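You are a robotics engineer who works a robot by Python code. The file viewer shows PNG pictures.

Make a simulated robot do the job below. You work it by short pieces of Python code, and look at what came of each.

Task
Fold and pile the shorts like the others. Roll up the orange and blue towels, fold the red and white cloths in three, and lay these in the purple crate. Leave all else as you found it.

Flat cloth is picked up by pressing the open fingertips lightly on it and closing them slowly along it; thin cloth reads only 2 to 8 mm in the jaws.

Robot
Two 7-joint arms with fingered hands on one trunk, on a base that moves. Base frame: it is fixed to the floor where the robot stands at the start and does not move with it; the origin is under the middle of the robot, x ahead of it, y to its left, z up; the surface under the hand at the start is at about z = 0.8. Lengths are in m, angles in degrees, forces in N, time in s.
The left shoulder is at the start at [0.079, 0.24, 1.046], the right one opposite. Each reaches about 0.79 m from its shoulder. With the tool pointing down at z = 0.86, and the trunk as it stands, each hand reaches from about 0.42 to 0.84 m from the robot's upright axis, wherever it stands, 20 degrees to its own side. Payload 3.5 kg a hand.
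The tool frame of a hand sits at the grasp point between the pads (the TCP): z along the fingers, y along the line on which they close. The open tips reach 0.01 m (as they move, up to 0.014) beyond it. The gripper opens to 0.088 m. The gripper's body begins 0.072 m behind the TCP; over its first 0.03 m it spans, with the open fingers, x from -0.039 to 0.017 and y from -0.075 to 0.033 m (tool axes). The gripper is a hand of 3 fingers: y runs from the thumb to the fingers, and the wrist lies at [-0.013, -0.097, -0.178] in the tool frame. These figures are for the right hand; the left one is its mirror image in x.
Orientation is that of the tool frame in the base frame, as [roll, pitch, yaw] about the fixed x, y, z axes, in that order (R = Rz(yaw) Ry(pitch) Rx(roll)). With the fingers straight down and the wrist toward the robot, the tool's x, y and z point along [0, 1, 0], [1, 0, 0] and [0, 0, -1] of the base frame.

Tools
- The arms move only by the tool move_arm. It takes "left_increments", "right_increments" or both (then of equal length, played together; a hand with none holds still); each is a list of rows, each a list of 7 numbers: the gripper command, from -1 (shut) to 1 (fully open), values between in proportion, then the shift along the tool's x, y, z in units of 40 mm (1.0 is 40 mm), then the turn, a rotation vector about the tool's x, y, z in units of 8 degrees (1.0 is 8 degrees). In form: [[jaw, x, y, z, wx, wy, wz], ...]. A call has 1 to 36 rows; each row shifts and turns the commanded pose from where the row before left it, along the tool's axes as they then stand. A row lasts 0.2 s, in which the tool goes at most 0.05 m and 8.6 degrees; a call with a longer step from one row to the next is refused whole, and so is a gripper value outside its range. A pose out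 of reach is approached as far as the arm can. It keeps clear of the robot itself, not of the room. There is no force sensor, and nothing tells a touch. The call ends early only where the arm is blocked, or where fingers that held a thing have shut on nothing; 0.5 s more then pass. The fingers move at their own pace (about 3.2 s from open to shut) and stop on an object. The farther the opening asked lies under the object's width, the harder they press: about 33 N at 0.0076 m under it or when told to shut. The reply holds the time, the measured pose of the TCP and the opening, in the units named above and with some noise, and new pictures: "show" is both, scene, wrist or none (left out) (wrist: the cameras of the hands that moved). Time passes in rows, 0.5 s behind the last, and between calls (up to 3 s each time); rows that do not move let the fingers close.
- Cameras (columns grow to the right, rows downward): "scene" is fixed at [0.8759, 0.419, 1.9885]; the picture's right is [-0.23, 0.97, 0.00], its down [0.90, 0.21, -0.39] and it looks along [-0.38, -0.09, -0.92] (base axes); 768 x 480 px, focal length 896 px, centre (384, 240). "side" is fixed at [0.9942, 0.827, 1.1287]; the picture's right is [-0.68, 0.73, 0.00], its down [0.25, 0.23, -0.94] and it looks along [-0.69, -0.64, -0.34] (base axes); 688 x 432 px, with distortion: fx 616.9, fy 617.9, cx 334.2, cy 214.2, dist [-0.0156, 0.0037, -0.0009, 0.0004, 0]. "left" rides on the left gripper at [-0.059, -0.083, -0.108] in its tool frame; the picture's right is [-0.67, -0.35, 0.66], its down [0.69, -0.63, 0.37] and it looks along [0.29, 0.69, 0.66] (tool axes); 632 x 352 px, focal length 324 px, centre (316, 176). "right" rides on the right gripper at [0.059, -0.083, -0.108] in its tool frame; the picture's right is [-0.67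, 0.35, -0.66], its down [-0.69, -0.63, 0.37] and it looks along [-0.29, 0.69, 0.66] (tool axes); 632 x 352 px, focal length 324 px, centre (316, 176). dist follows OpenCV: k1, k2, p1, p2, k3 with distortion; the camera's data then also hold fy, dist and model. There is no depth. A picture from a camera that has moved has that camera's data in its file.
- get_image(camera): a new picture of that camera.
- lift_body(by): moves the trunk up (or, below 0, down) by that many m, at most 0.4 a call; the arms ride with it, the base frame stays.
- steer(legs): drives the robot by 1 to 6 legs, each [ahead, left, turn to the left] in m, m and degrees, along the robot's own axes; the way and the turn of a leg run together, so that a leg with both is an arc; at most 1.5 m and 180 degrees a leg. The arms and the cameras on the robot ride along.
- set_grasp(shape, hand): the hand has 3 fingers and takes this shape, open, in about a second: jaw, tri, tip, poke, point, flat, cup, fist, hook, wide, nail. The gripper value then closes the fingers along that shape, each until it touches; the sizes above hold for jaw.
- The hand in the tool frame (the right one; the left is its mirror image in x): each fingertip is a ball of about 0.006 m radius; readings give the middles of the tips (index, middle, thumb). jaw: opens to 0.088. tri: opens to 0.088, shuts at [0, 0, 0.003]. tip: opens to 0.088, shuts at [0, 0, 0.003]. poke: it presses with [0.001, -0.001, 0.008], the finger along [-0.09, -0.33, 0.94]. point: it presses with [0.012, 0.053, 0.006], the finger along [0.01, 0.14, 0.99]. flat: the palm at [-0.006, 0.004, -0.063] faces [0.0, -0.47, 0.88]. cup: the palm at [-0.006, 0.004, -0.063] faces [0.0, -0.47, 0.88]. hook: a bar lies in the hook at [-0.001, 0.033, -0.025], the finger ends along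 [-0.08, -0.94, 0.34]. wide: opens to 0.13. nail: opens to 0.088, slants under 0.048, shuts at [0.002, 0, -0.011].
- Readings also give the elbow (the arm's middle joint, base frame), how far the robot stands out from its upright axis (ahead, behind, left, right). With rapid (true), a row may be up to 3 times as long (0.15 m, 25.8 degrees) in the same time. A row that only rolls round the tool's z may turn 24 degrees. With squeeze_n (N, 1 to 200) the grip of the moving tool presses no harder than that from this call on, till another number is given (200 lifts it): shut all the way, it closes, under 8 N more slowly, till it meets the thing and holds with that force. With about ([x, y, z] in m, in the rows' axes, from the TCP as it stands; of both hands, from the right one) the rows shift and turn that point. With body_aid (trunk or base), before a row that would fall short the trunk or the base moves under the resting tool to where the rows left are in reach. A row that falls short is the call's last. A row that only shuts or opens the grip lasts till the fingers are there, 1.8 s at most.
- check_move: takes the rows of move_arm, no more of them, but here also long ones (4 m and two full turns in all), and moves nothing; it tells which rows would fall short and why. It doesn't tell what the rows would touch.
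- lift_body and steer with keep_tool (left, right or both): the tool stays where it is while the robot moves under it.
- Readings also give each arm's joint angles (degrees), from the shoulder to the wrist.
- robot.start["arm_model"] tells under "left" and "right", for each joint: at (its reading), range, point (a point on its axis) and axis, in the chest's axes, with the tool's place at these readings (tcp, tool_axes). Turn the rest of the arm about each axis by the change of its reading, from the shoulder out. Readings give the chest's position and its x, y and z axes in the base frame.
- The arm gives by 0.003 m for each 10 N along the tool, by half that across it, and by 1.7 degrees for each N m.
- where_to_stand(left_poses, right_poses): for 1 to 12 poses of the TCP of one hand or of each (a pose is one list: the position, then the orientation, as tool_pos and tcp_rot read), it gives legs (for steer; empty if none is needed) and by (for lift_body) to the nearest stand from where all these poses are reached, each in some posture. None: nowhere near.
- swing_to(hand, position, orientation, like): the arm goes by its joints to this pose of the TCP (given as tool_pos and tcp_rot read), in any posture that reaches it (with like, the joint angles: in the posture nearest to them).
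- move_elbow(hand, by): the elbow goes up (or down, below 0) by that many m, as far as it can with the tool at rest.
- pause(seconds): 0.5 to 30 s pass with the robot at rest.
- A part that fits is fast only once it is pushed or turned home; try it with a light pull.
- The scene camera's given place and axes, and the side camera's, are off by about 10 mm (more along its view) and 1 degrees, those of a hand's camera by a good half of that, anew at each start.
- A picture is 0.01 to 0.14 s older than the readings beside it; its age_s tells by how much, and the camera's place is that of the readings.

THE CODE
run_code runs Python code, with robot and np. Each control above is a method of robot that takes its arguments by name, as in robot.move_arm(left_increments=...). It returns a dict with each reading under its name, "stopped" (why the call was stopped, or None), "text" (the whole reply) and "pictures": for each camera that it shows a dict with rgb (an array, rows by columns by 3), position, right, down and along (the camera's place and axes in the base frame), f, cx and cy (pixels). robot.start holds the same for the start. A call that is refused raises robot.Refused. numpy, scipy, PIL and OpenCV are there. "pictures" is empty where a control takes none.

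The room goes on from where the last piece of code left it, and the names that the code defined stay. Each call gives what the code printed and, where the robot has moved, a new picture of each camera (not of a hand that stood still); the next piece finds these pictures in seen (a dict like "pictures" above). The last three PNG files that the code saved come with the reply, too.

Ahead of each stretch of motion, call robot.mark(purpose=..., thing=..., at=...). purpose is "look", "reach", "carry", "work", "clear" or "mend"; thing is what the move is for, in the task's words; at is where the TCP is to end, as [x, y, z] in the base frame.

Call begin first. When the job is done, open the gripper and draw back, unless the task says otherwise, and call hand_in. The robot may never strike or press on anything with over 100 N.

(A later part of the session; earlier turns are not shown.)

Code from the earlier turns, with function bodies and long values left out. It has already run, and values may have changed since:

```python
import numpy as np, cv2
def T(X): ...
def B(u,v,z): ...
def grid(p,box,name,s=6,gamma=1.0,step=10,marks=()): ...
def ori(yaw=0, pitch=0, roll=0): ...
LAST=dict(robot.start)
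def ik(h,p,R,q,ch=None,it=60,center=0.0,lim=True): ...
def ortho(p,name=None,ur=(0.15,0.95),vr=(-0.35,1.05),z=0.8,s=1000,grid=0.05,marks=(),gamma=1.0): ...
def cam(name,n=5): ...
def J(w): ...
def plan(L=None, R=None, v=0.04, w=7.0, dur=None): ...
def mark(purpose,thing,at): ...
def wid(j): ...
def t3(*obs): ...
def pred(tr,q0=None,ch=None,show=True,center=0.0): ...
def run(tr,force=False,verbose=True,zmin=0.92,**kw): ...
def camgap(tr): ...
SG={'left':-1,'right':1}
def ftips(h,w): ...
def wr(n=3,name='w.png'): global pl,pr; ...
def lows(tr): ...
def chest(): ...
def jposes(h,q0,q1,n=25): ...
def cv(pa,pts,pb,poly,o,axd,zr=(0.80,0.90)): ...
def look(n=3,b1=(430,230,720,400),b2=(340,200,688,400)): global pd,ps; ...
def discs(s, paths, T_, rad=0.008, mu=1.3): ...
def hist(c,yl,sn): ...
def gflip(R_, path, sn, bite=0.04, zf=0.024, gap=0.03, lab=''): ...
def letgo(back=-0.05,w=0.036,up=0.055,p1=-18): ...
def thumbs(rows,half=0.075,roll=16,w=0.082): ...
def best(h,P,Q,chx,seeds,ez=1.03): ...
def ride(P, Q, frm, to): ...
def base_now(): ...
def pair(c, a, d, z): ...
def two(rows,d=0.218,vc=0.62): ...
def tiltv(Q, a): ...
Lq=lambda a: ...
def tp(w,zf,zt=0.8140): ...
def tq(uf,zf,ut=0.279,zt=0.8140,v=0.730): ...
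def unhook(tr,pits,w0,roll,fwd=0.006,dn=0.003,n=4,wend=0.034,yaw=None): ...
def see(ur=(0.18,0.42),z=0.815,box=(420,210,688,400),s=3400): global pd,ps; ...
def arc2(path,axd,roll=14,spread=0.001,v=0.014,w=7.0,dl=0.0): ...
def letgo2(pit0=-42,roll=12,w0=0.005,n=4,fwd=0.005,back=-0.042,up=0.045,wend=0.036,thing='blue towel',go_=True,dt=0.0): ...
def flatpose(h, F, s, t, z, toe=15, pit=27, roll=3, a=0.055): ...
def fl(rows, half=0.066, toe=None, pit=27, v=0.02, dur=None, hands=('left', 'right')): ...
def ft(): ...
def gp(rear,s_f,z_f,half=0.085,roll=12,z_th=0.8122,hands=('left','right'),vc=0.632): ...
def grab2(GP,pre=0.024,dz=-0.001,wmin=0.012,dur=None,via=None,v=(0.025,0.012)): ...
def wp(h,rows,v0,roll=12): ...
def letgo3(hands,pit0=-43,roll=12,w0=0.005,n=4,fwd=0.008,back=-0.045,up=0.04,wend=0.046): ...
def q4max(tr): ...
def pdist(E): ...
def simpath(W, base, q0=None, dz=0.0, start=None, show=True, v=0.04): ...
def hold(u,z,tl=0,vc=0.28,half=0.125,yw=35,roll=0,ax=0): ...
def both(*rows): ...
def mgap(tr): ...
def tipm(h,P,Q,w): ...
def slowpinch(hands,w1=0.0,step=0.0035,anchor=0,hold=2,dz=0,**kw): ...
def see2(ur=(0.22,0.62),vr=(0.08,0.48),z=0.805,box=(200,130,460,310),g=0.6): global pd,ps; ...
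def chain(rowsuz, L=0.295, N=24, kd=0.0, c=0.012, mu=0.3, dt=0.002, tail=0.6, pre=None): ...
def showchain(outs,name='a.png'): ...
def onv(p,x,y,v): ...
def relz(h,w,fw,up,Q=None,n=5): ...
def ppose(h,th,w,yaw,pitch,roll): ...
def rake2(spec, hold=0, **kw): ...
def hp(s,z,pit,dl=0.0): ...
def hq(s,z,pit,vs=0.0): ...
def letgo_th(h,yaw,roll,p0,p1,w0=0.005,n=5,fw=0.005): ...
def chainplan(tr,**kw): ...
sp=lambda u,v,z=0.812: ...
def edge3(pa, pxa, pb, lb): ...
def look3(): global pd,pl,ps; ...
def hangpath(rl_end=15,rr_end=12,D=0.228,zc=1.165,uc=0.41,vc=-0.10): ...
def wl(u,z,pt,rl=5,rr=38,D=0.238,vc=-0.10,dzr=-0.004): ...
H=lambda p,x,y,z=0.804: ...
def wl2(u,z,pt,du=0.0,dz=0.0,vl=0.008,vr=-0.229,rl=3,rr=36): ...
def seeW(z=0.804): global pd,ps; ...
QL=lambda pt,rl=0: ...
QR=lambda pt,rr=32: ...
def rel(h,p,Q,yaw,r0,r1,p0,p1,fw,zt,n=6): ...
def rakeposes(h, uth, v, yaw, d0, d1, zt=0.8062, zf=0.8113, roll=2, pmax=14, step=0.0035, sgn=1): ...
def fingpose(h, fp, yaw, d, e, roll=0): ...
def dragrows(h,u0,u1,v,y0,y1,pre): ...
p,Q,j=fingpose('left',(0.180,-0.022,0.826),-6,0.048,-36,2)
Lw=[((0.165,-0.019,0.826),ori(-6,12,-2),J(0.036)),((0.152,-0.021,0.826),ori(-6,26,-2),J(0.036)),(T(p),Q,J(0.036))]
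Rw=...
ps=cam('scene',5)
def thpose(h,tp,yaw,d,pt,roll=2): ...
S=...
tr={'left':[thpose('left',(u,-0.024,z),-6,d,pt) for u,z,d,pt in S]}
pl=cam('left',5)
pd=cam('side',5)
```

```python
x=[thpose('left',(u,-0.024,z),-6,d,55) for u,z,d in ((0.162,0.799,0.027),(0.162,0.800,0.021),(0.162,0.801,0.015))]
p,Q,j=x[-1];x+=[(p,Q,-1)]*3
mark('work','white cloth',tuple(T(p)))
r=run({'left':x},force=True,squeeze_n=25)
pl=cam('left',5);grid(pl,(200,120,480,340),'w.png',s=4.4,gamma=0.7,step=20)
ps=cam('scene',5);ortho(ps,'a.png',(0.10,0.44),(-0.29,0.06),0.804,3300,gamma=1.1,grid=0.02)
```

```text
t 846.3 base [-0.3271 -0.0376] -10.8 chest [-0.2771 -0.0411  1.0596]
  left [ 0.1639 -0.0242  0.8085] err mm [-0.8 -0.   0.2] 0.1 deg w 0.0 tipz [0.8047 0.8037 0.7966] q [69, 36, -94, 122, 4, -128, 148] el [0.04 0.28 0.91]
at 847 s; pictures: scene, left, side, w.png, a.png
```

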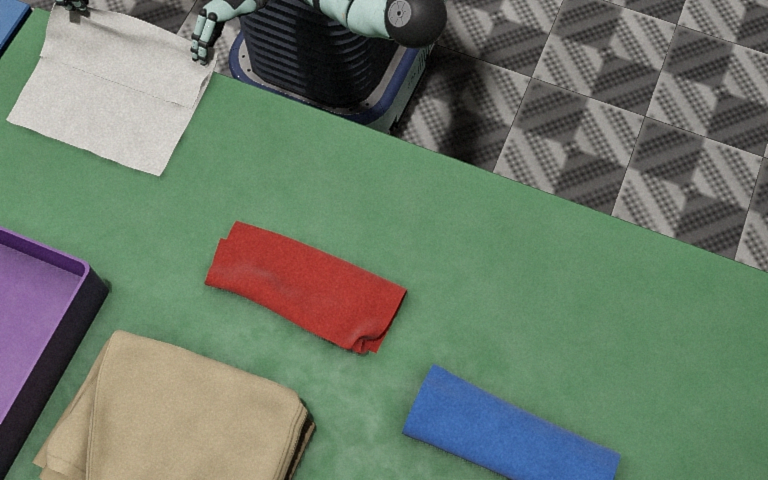

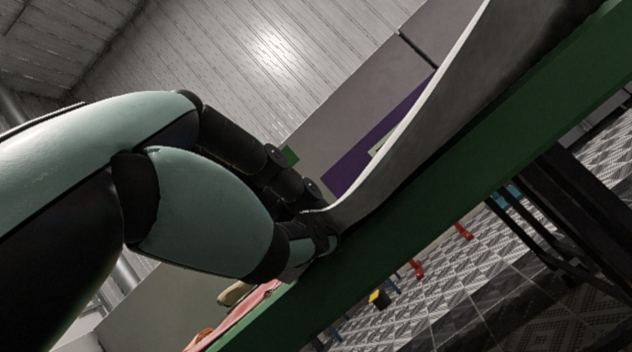

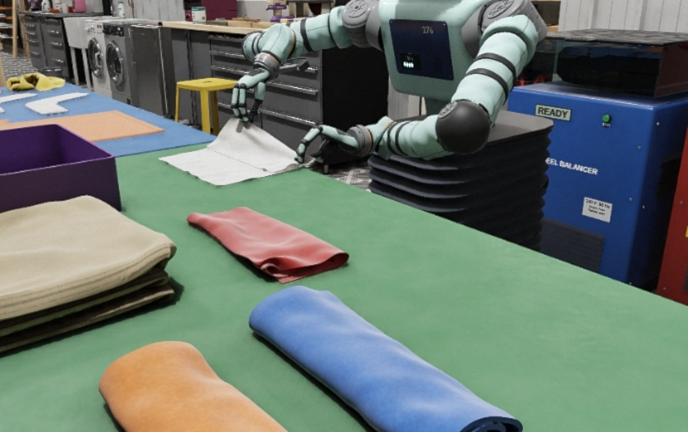

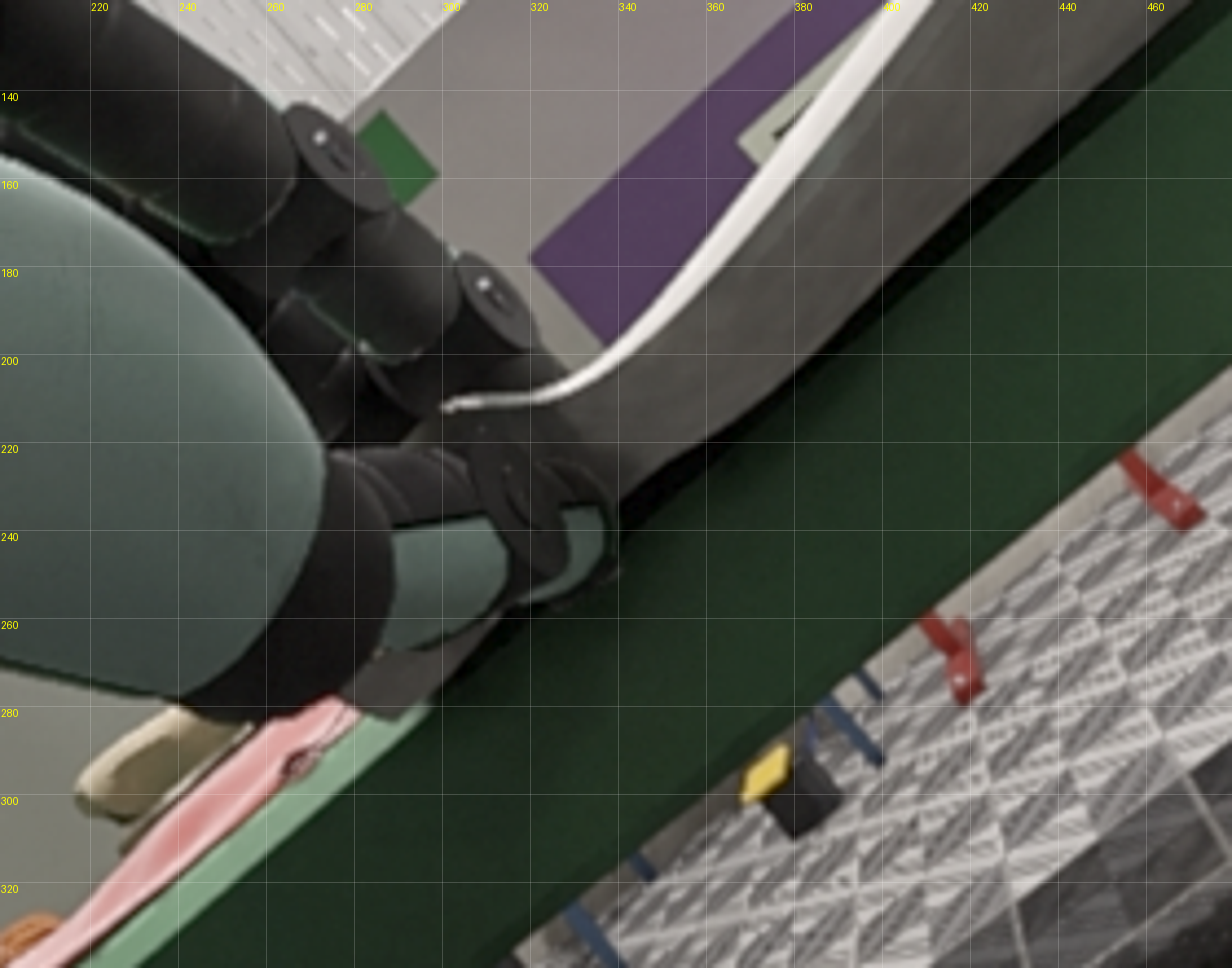

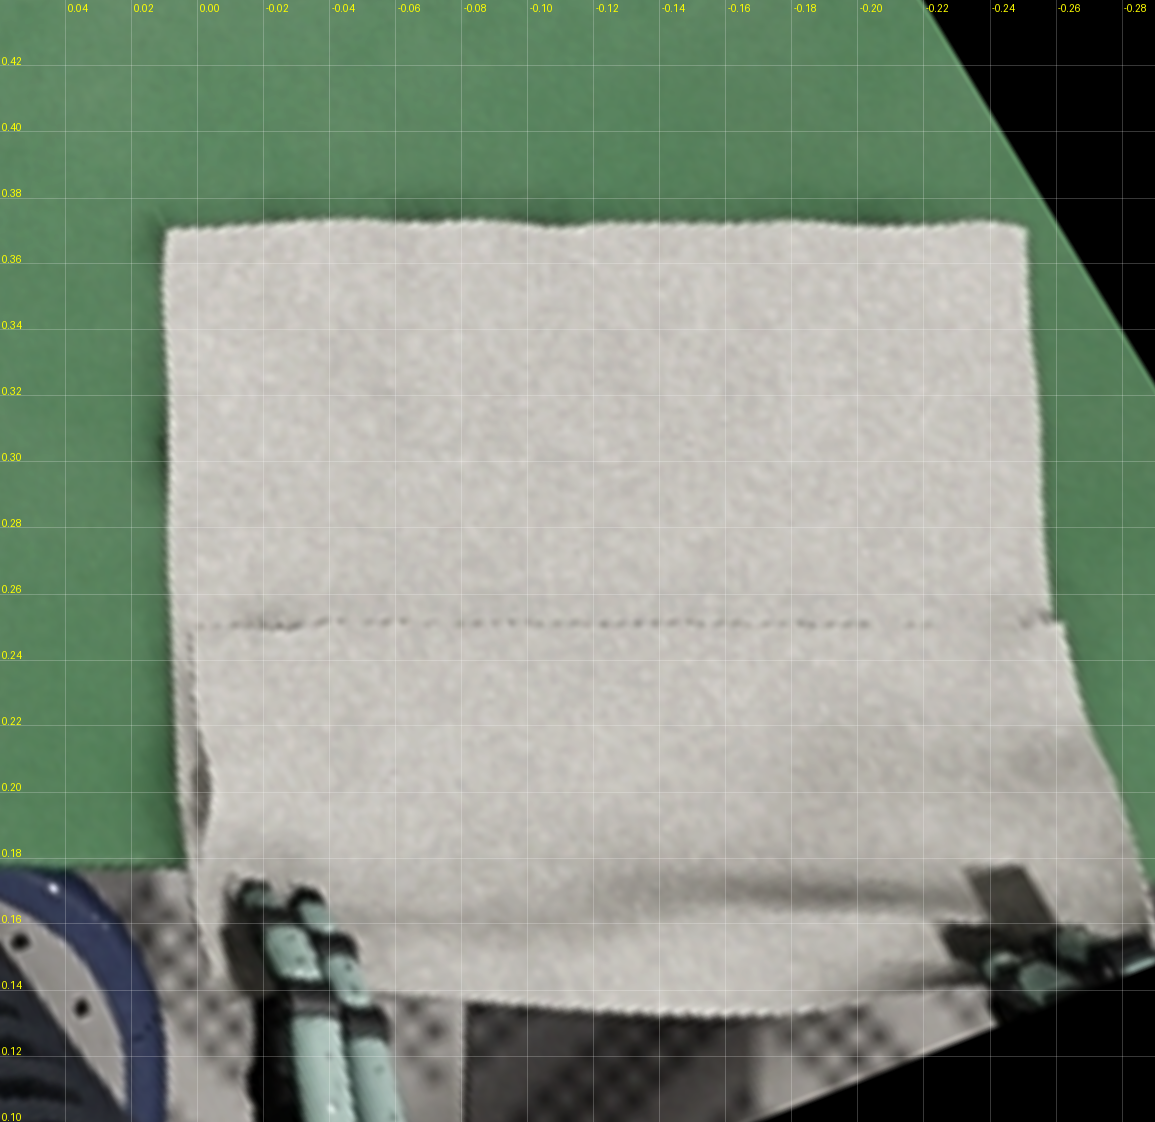

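```python
Lw=[((0.158,-0.023,0.846),ori(-6,40,-3),None),((0.160,-0.020,0.876),ori(-5,22,-4),None),((0.176,-0.019,0.892),ori(-4,6,-5),None)]
Rw=[((0.160,-0.21,0.872),ori(5,12,6),None),((0.153,-0.212,0.893),ori(4,10,6),None),((0.173,-0.212,0.912),ori(4,3,6),None)]
tr=plan(L=Lw,R=Rw,v=0.013,w=5.5)
print(len(tr['left']),round(mgap(tr),3),camgap(tr).min().round(3),q4max(tr));pred(tr)
mark('work','white cloth',(0.176,-0.019,0.892))
r=run(tr,force=True)
wr();pd=cam('side',4);grid(pd,(170,70,340,200),'b.png',s=7,gamma=1.0,step=20)
ps=cam('scene',5);ortho(ps,'a.png',(0.10,0.40),(-0.29,0.06),0.804,3300,gamma=1.1,grid=0.02)
```

```text
11 0.052 0.108 {'left': np.float64(135.1), 'right': np.float64(138.6)}
 pred left q [80, 44, -56, 125, 80, -121, 127] el end [0.07 0.3  0.99] min z 0.91 v 0.28..0.30 err 0.0003
 pred right q [72, 68, -45, 130, 85, -98, 101] el end [-0.04 -0.51  1.03] min z 0.98 v -0.52..-0.51 err 0.0002
t 850.0 base [-0.3271 -0.0375] -10.8 chest [-0.2762 -0.0411  1.0591]
  left [ 0.1761 -0.0187  0.8927] err mm [0.1 0.3 0.7] 0.1 deg w 0.0 tipz [0.8839 0.8833 0.8846] q [80, 44, -56, 126, 81, -122, 128] el [0.07 0.3  0.99]
  right [ 0.1724 -0.2129  0.9119] err mm [-0.6 -0.9 -0.1] 0.2 deg w 0.0022 tipz [0.9041 0.9036 0.9041] q [72, 69, -45, 131, 85, -97, 101] el [-0.04 -0.51  1.03]
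at 850 s; pictures: scene, right, left, side, w.png, b.png, a.png
```

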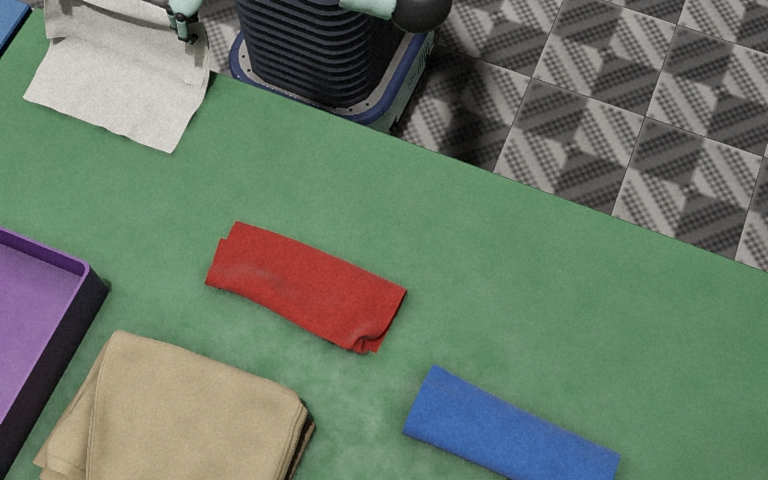

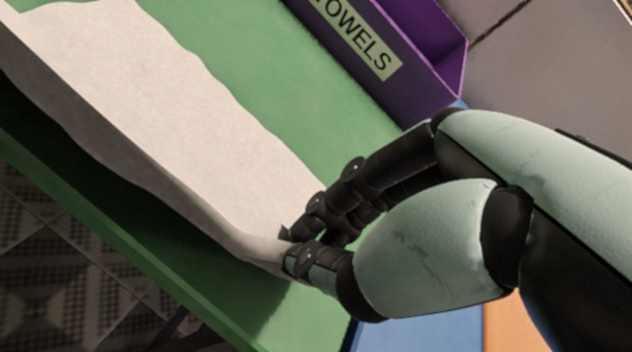

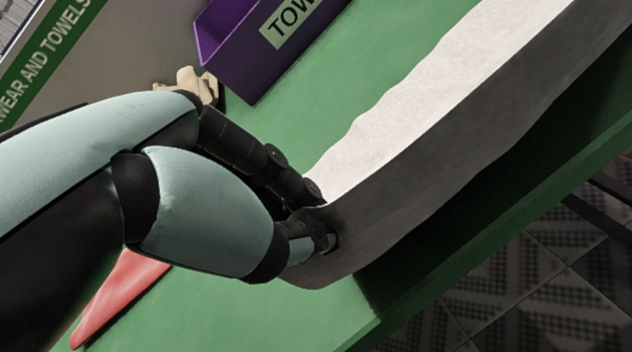

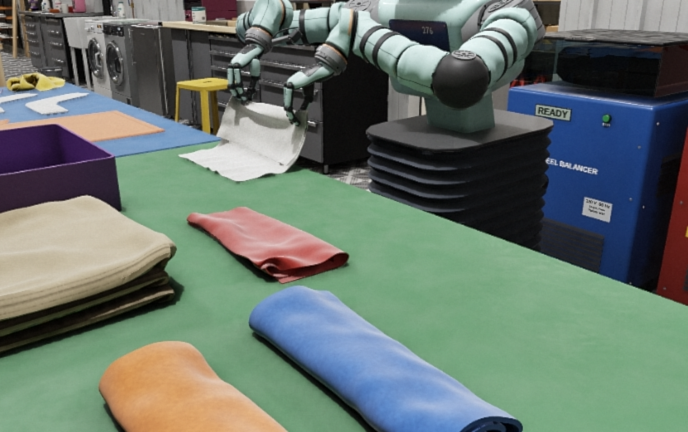

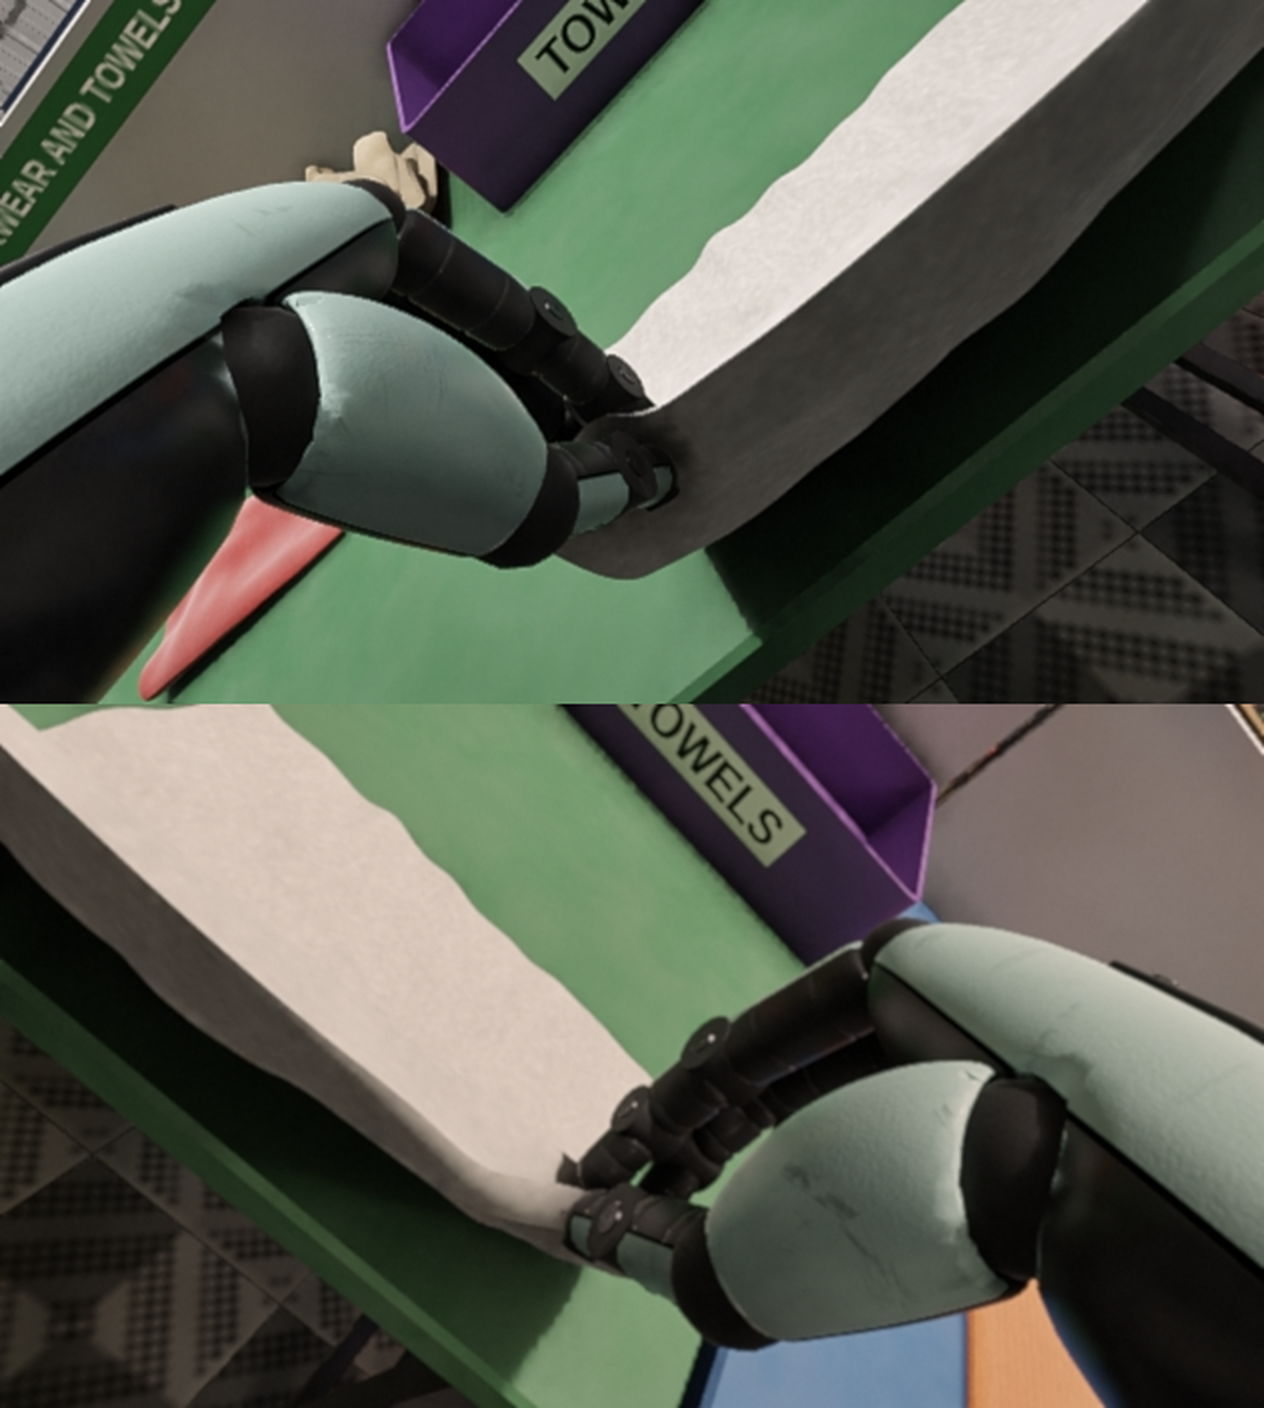

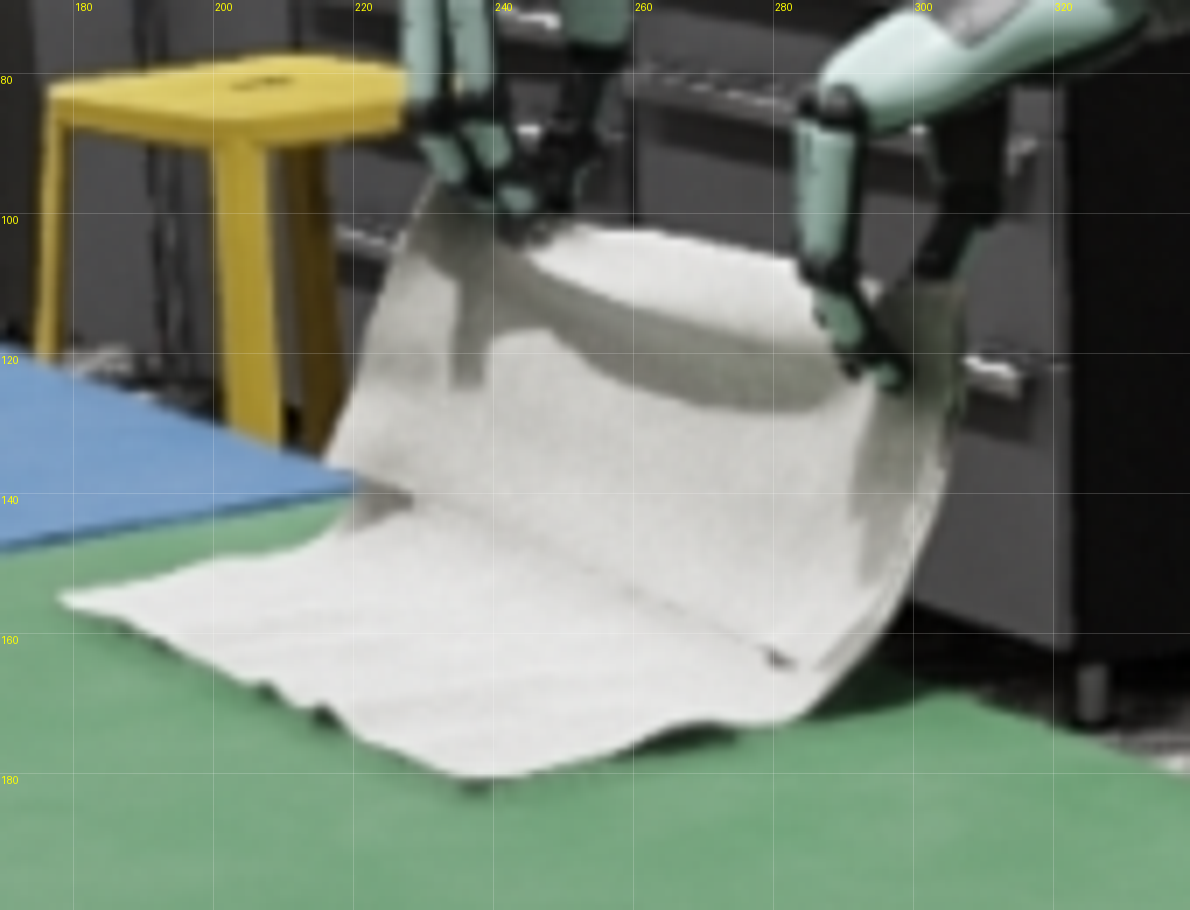

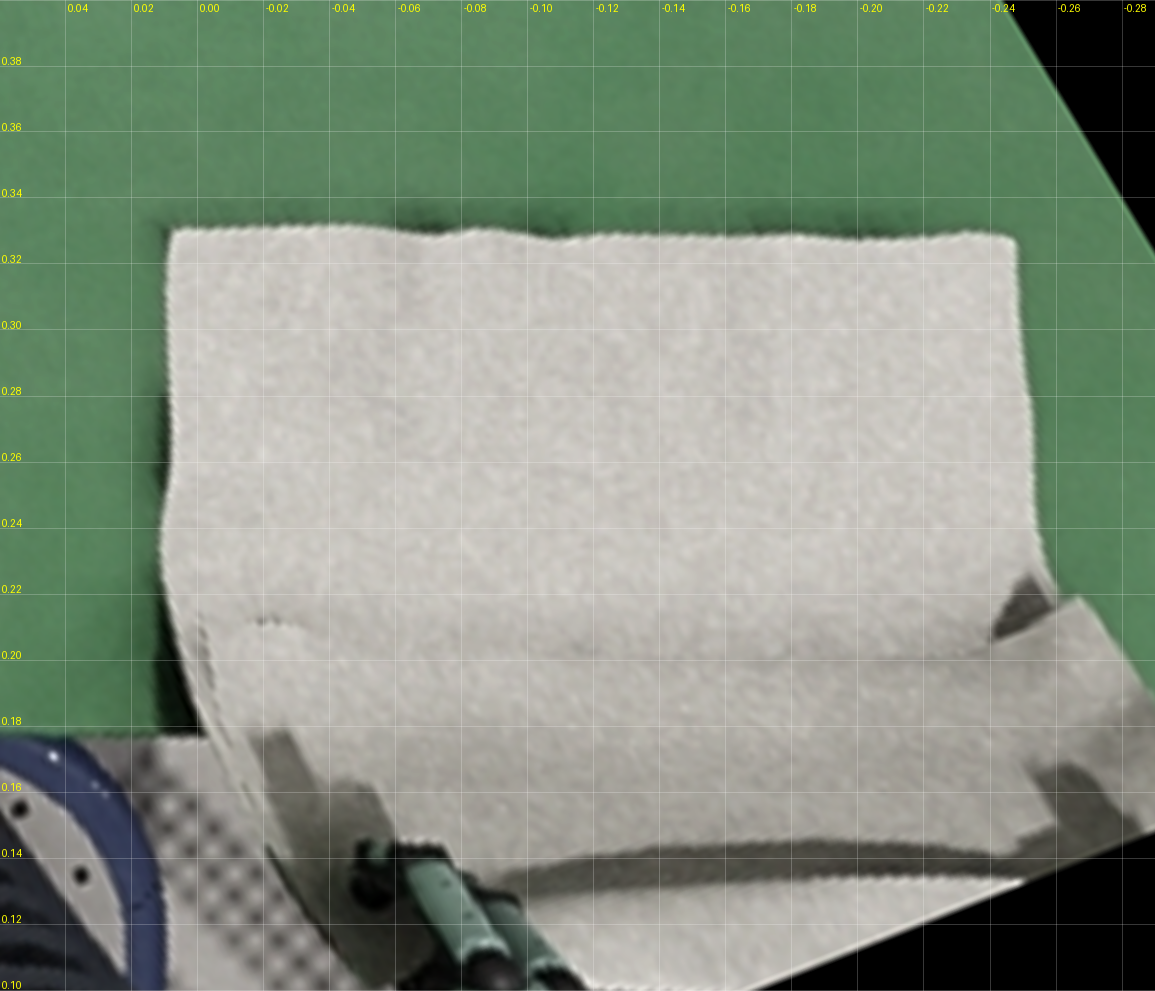

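```python
Lw=[((0.222,-0.018,0.901),ori(-3,-6,-5),None),((0.269,-0.018,0.880),ori(-3,-16,-5),None),((0.301,-0.018,0.848),ori(-3,-25,-5),None),((0.313,-0.018,0.826),ori(-3,-29,-5),None)]
Rw=[((0.222,-0.212,0.922),ori(3,-6,6),None),((0.280,-0.212,0.897),ori(3,-16,6),None),((0.318,-0.212,0.857),ori(3,-25,6),None),((0.333,-0.212,0.827),ori(3,-29,6),None)]
tr=plan(L=Lw,R=Rw,v=[0.015,0.018,0.017,0.012],w=5)
print(len(tr['left']),round(mgap(tr),3),camgap(tr).min().round(3),q4max(tr),lows(tr));pred(tr)
mark('work','white cloth',(0.313,-0.018,0.826))
r=run(tr,force=True)
wr();pd=cam('side',4);grid(pd,(160,110,320,200),'b.png',s=7.5,gamma=1.0,step=20)
ps=cam('scene',5);ortho(ps,'a.png',(0.14,0.40),(-0.29,0.06),0.808,3300,gamma=1.1,grid=0.02)
```

```text
15 0.041 0.097 {'left': np.float64(123.8), 'right': np.float64(128.6)} {'left': np.float64(0.8138), 'right': np.float64(0.8147)}
 pred left q [88, 23, -48, 52, 97, -109, 77] el end [0.09 0.18 1.  ] min z 0.99 v 0.18..0.30 err 0.0002
 pred right q [89, 33, -52, 46, 104, -103, 58] el end [ 0.07 -0.34  1.01] min z 1.01 v -0.51..-0.34 err 0.0002
t 854.2 base [-0.327  -0.0376] -10.8 chest [-0.275  -0.0408  1.059 ]
  left [ 0.3127 -0.0181  0.8266] err mm [-0.3 -0.1  0.6] 0.5 deg w 0.0 tipz [0.8161 0.8154 0.8208] q [88, 24, -49, 55, 98, -109, 79] el [0.09 0.19 1.  ]
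  right [ 0.3326 -0.2125  0.8275] err mm [-0.4 -0.5  0.5] 0.3 deg w 0.0022 tipz [0.817  0.8182 0.8232] q [88, 34, -53, 49, 104, -103, 60] el [ 0.06 -0.35  1.02]
at 854 s; pictures: scene, right, left, side, w.png, b.png, a.png
```

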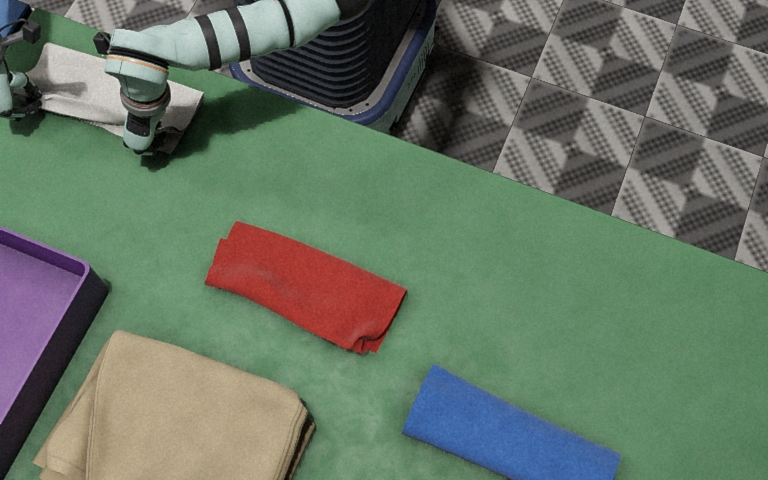

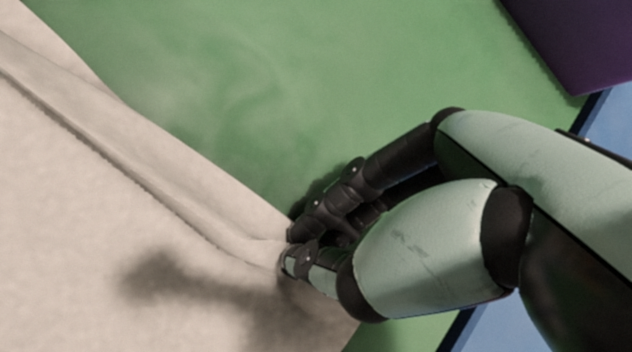

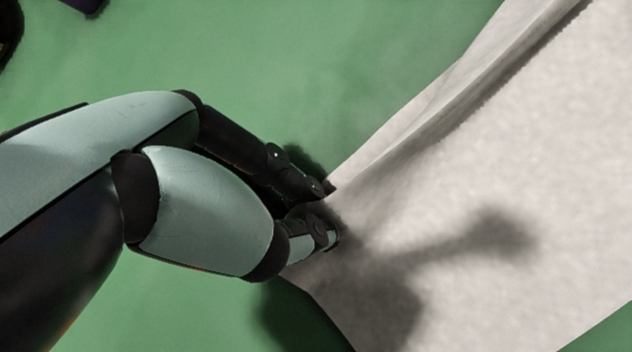

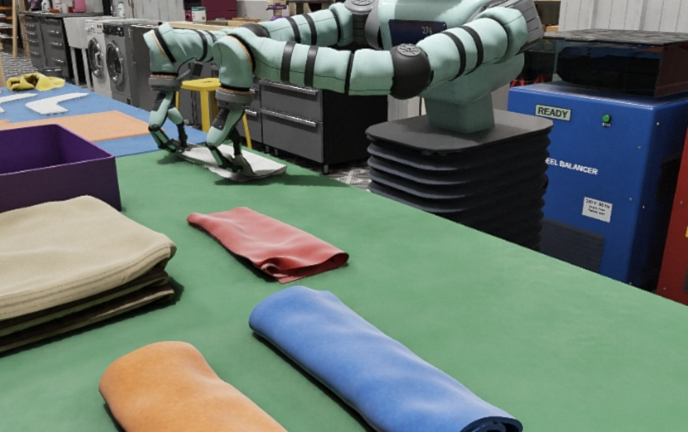

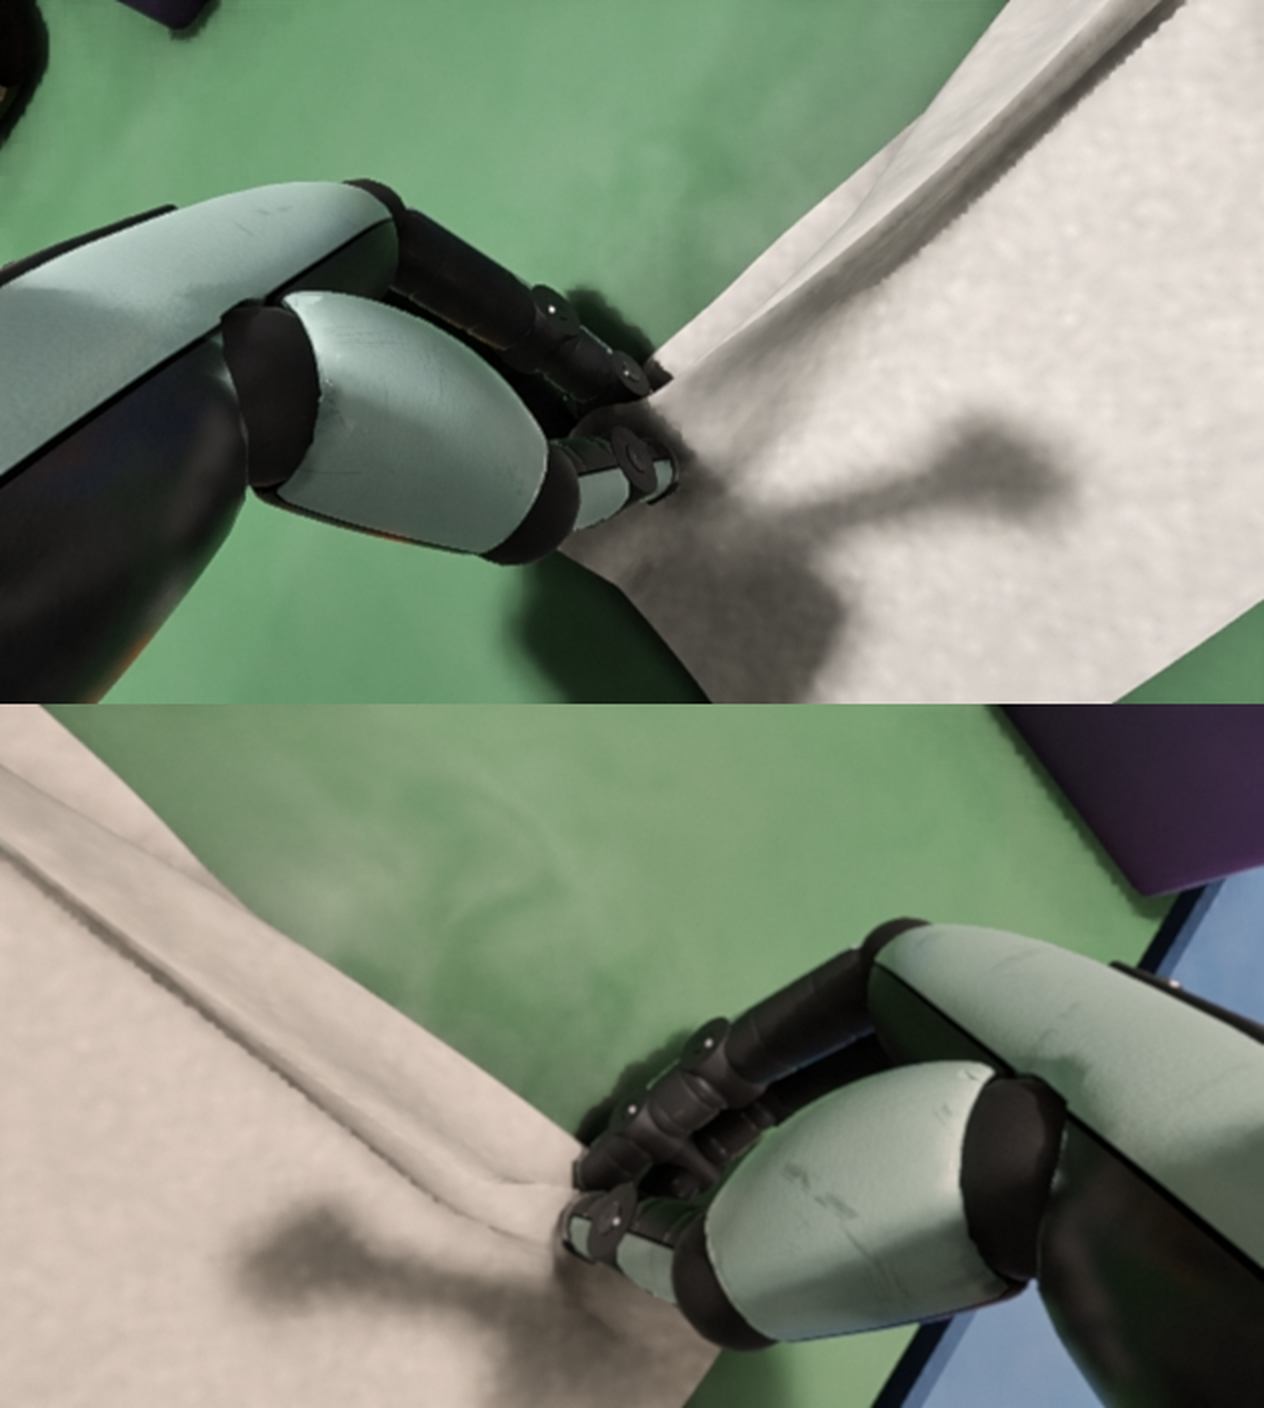

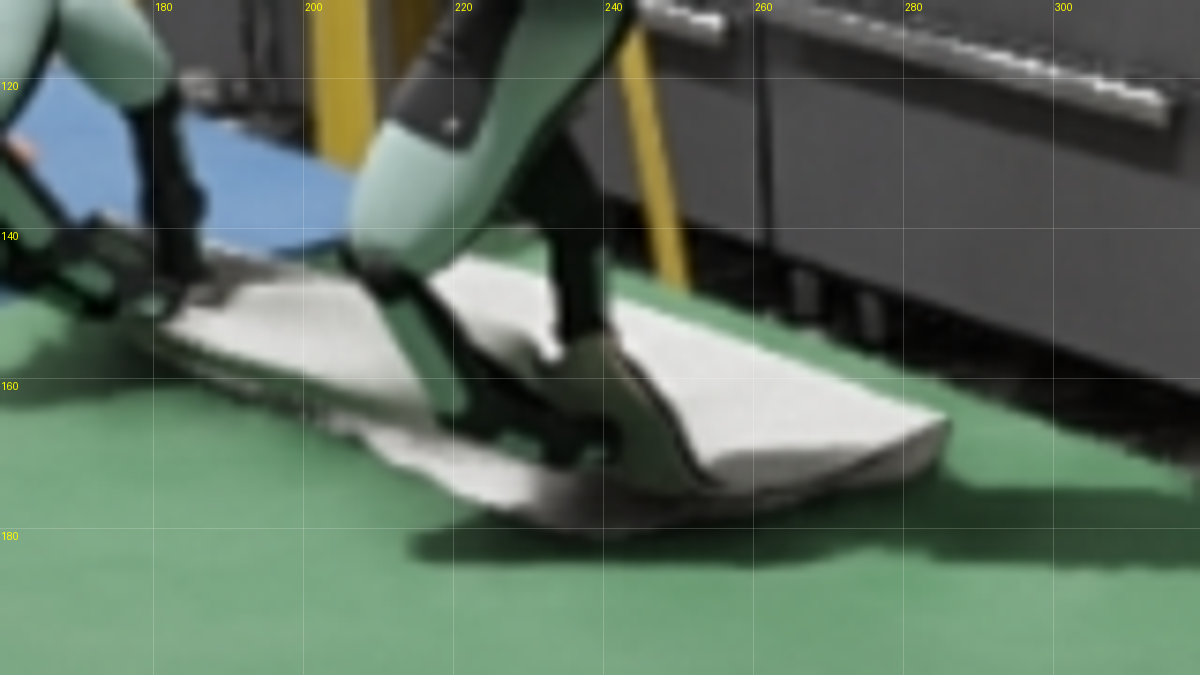

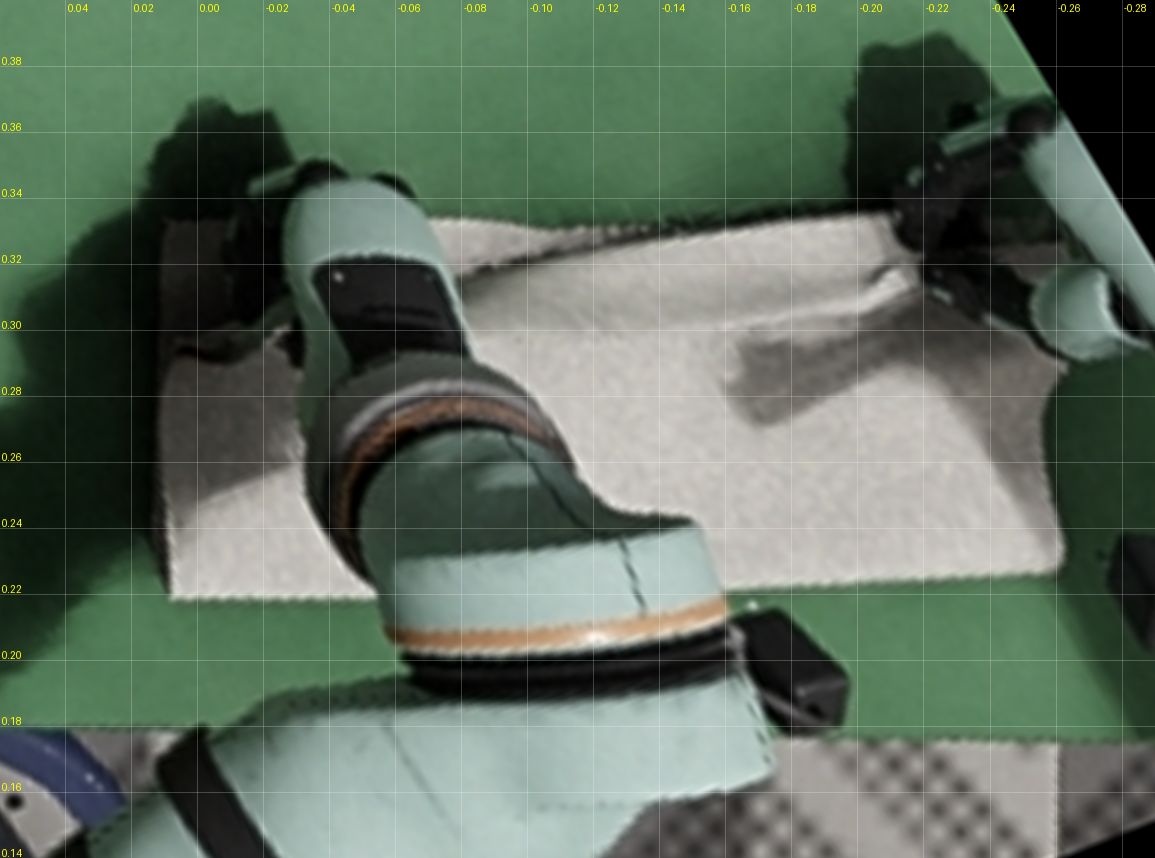

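```python
pd=cam('side',14);grid(pd,(225,145,295,190),'b.png',s=17,gamma=0.75,step=10)
pr=cam('right',6);grid(pr,(0,0,380,352),'a.png',s=3.2,gamma=1.8,step=40)
pl=cam('left',6);grid(pl,(250,0,632,352),'w.png',s=3.2,gamma=1.6,step=40)
```

```text
at 854 s; pictures: b.png, a.png, w.png
```

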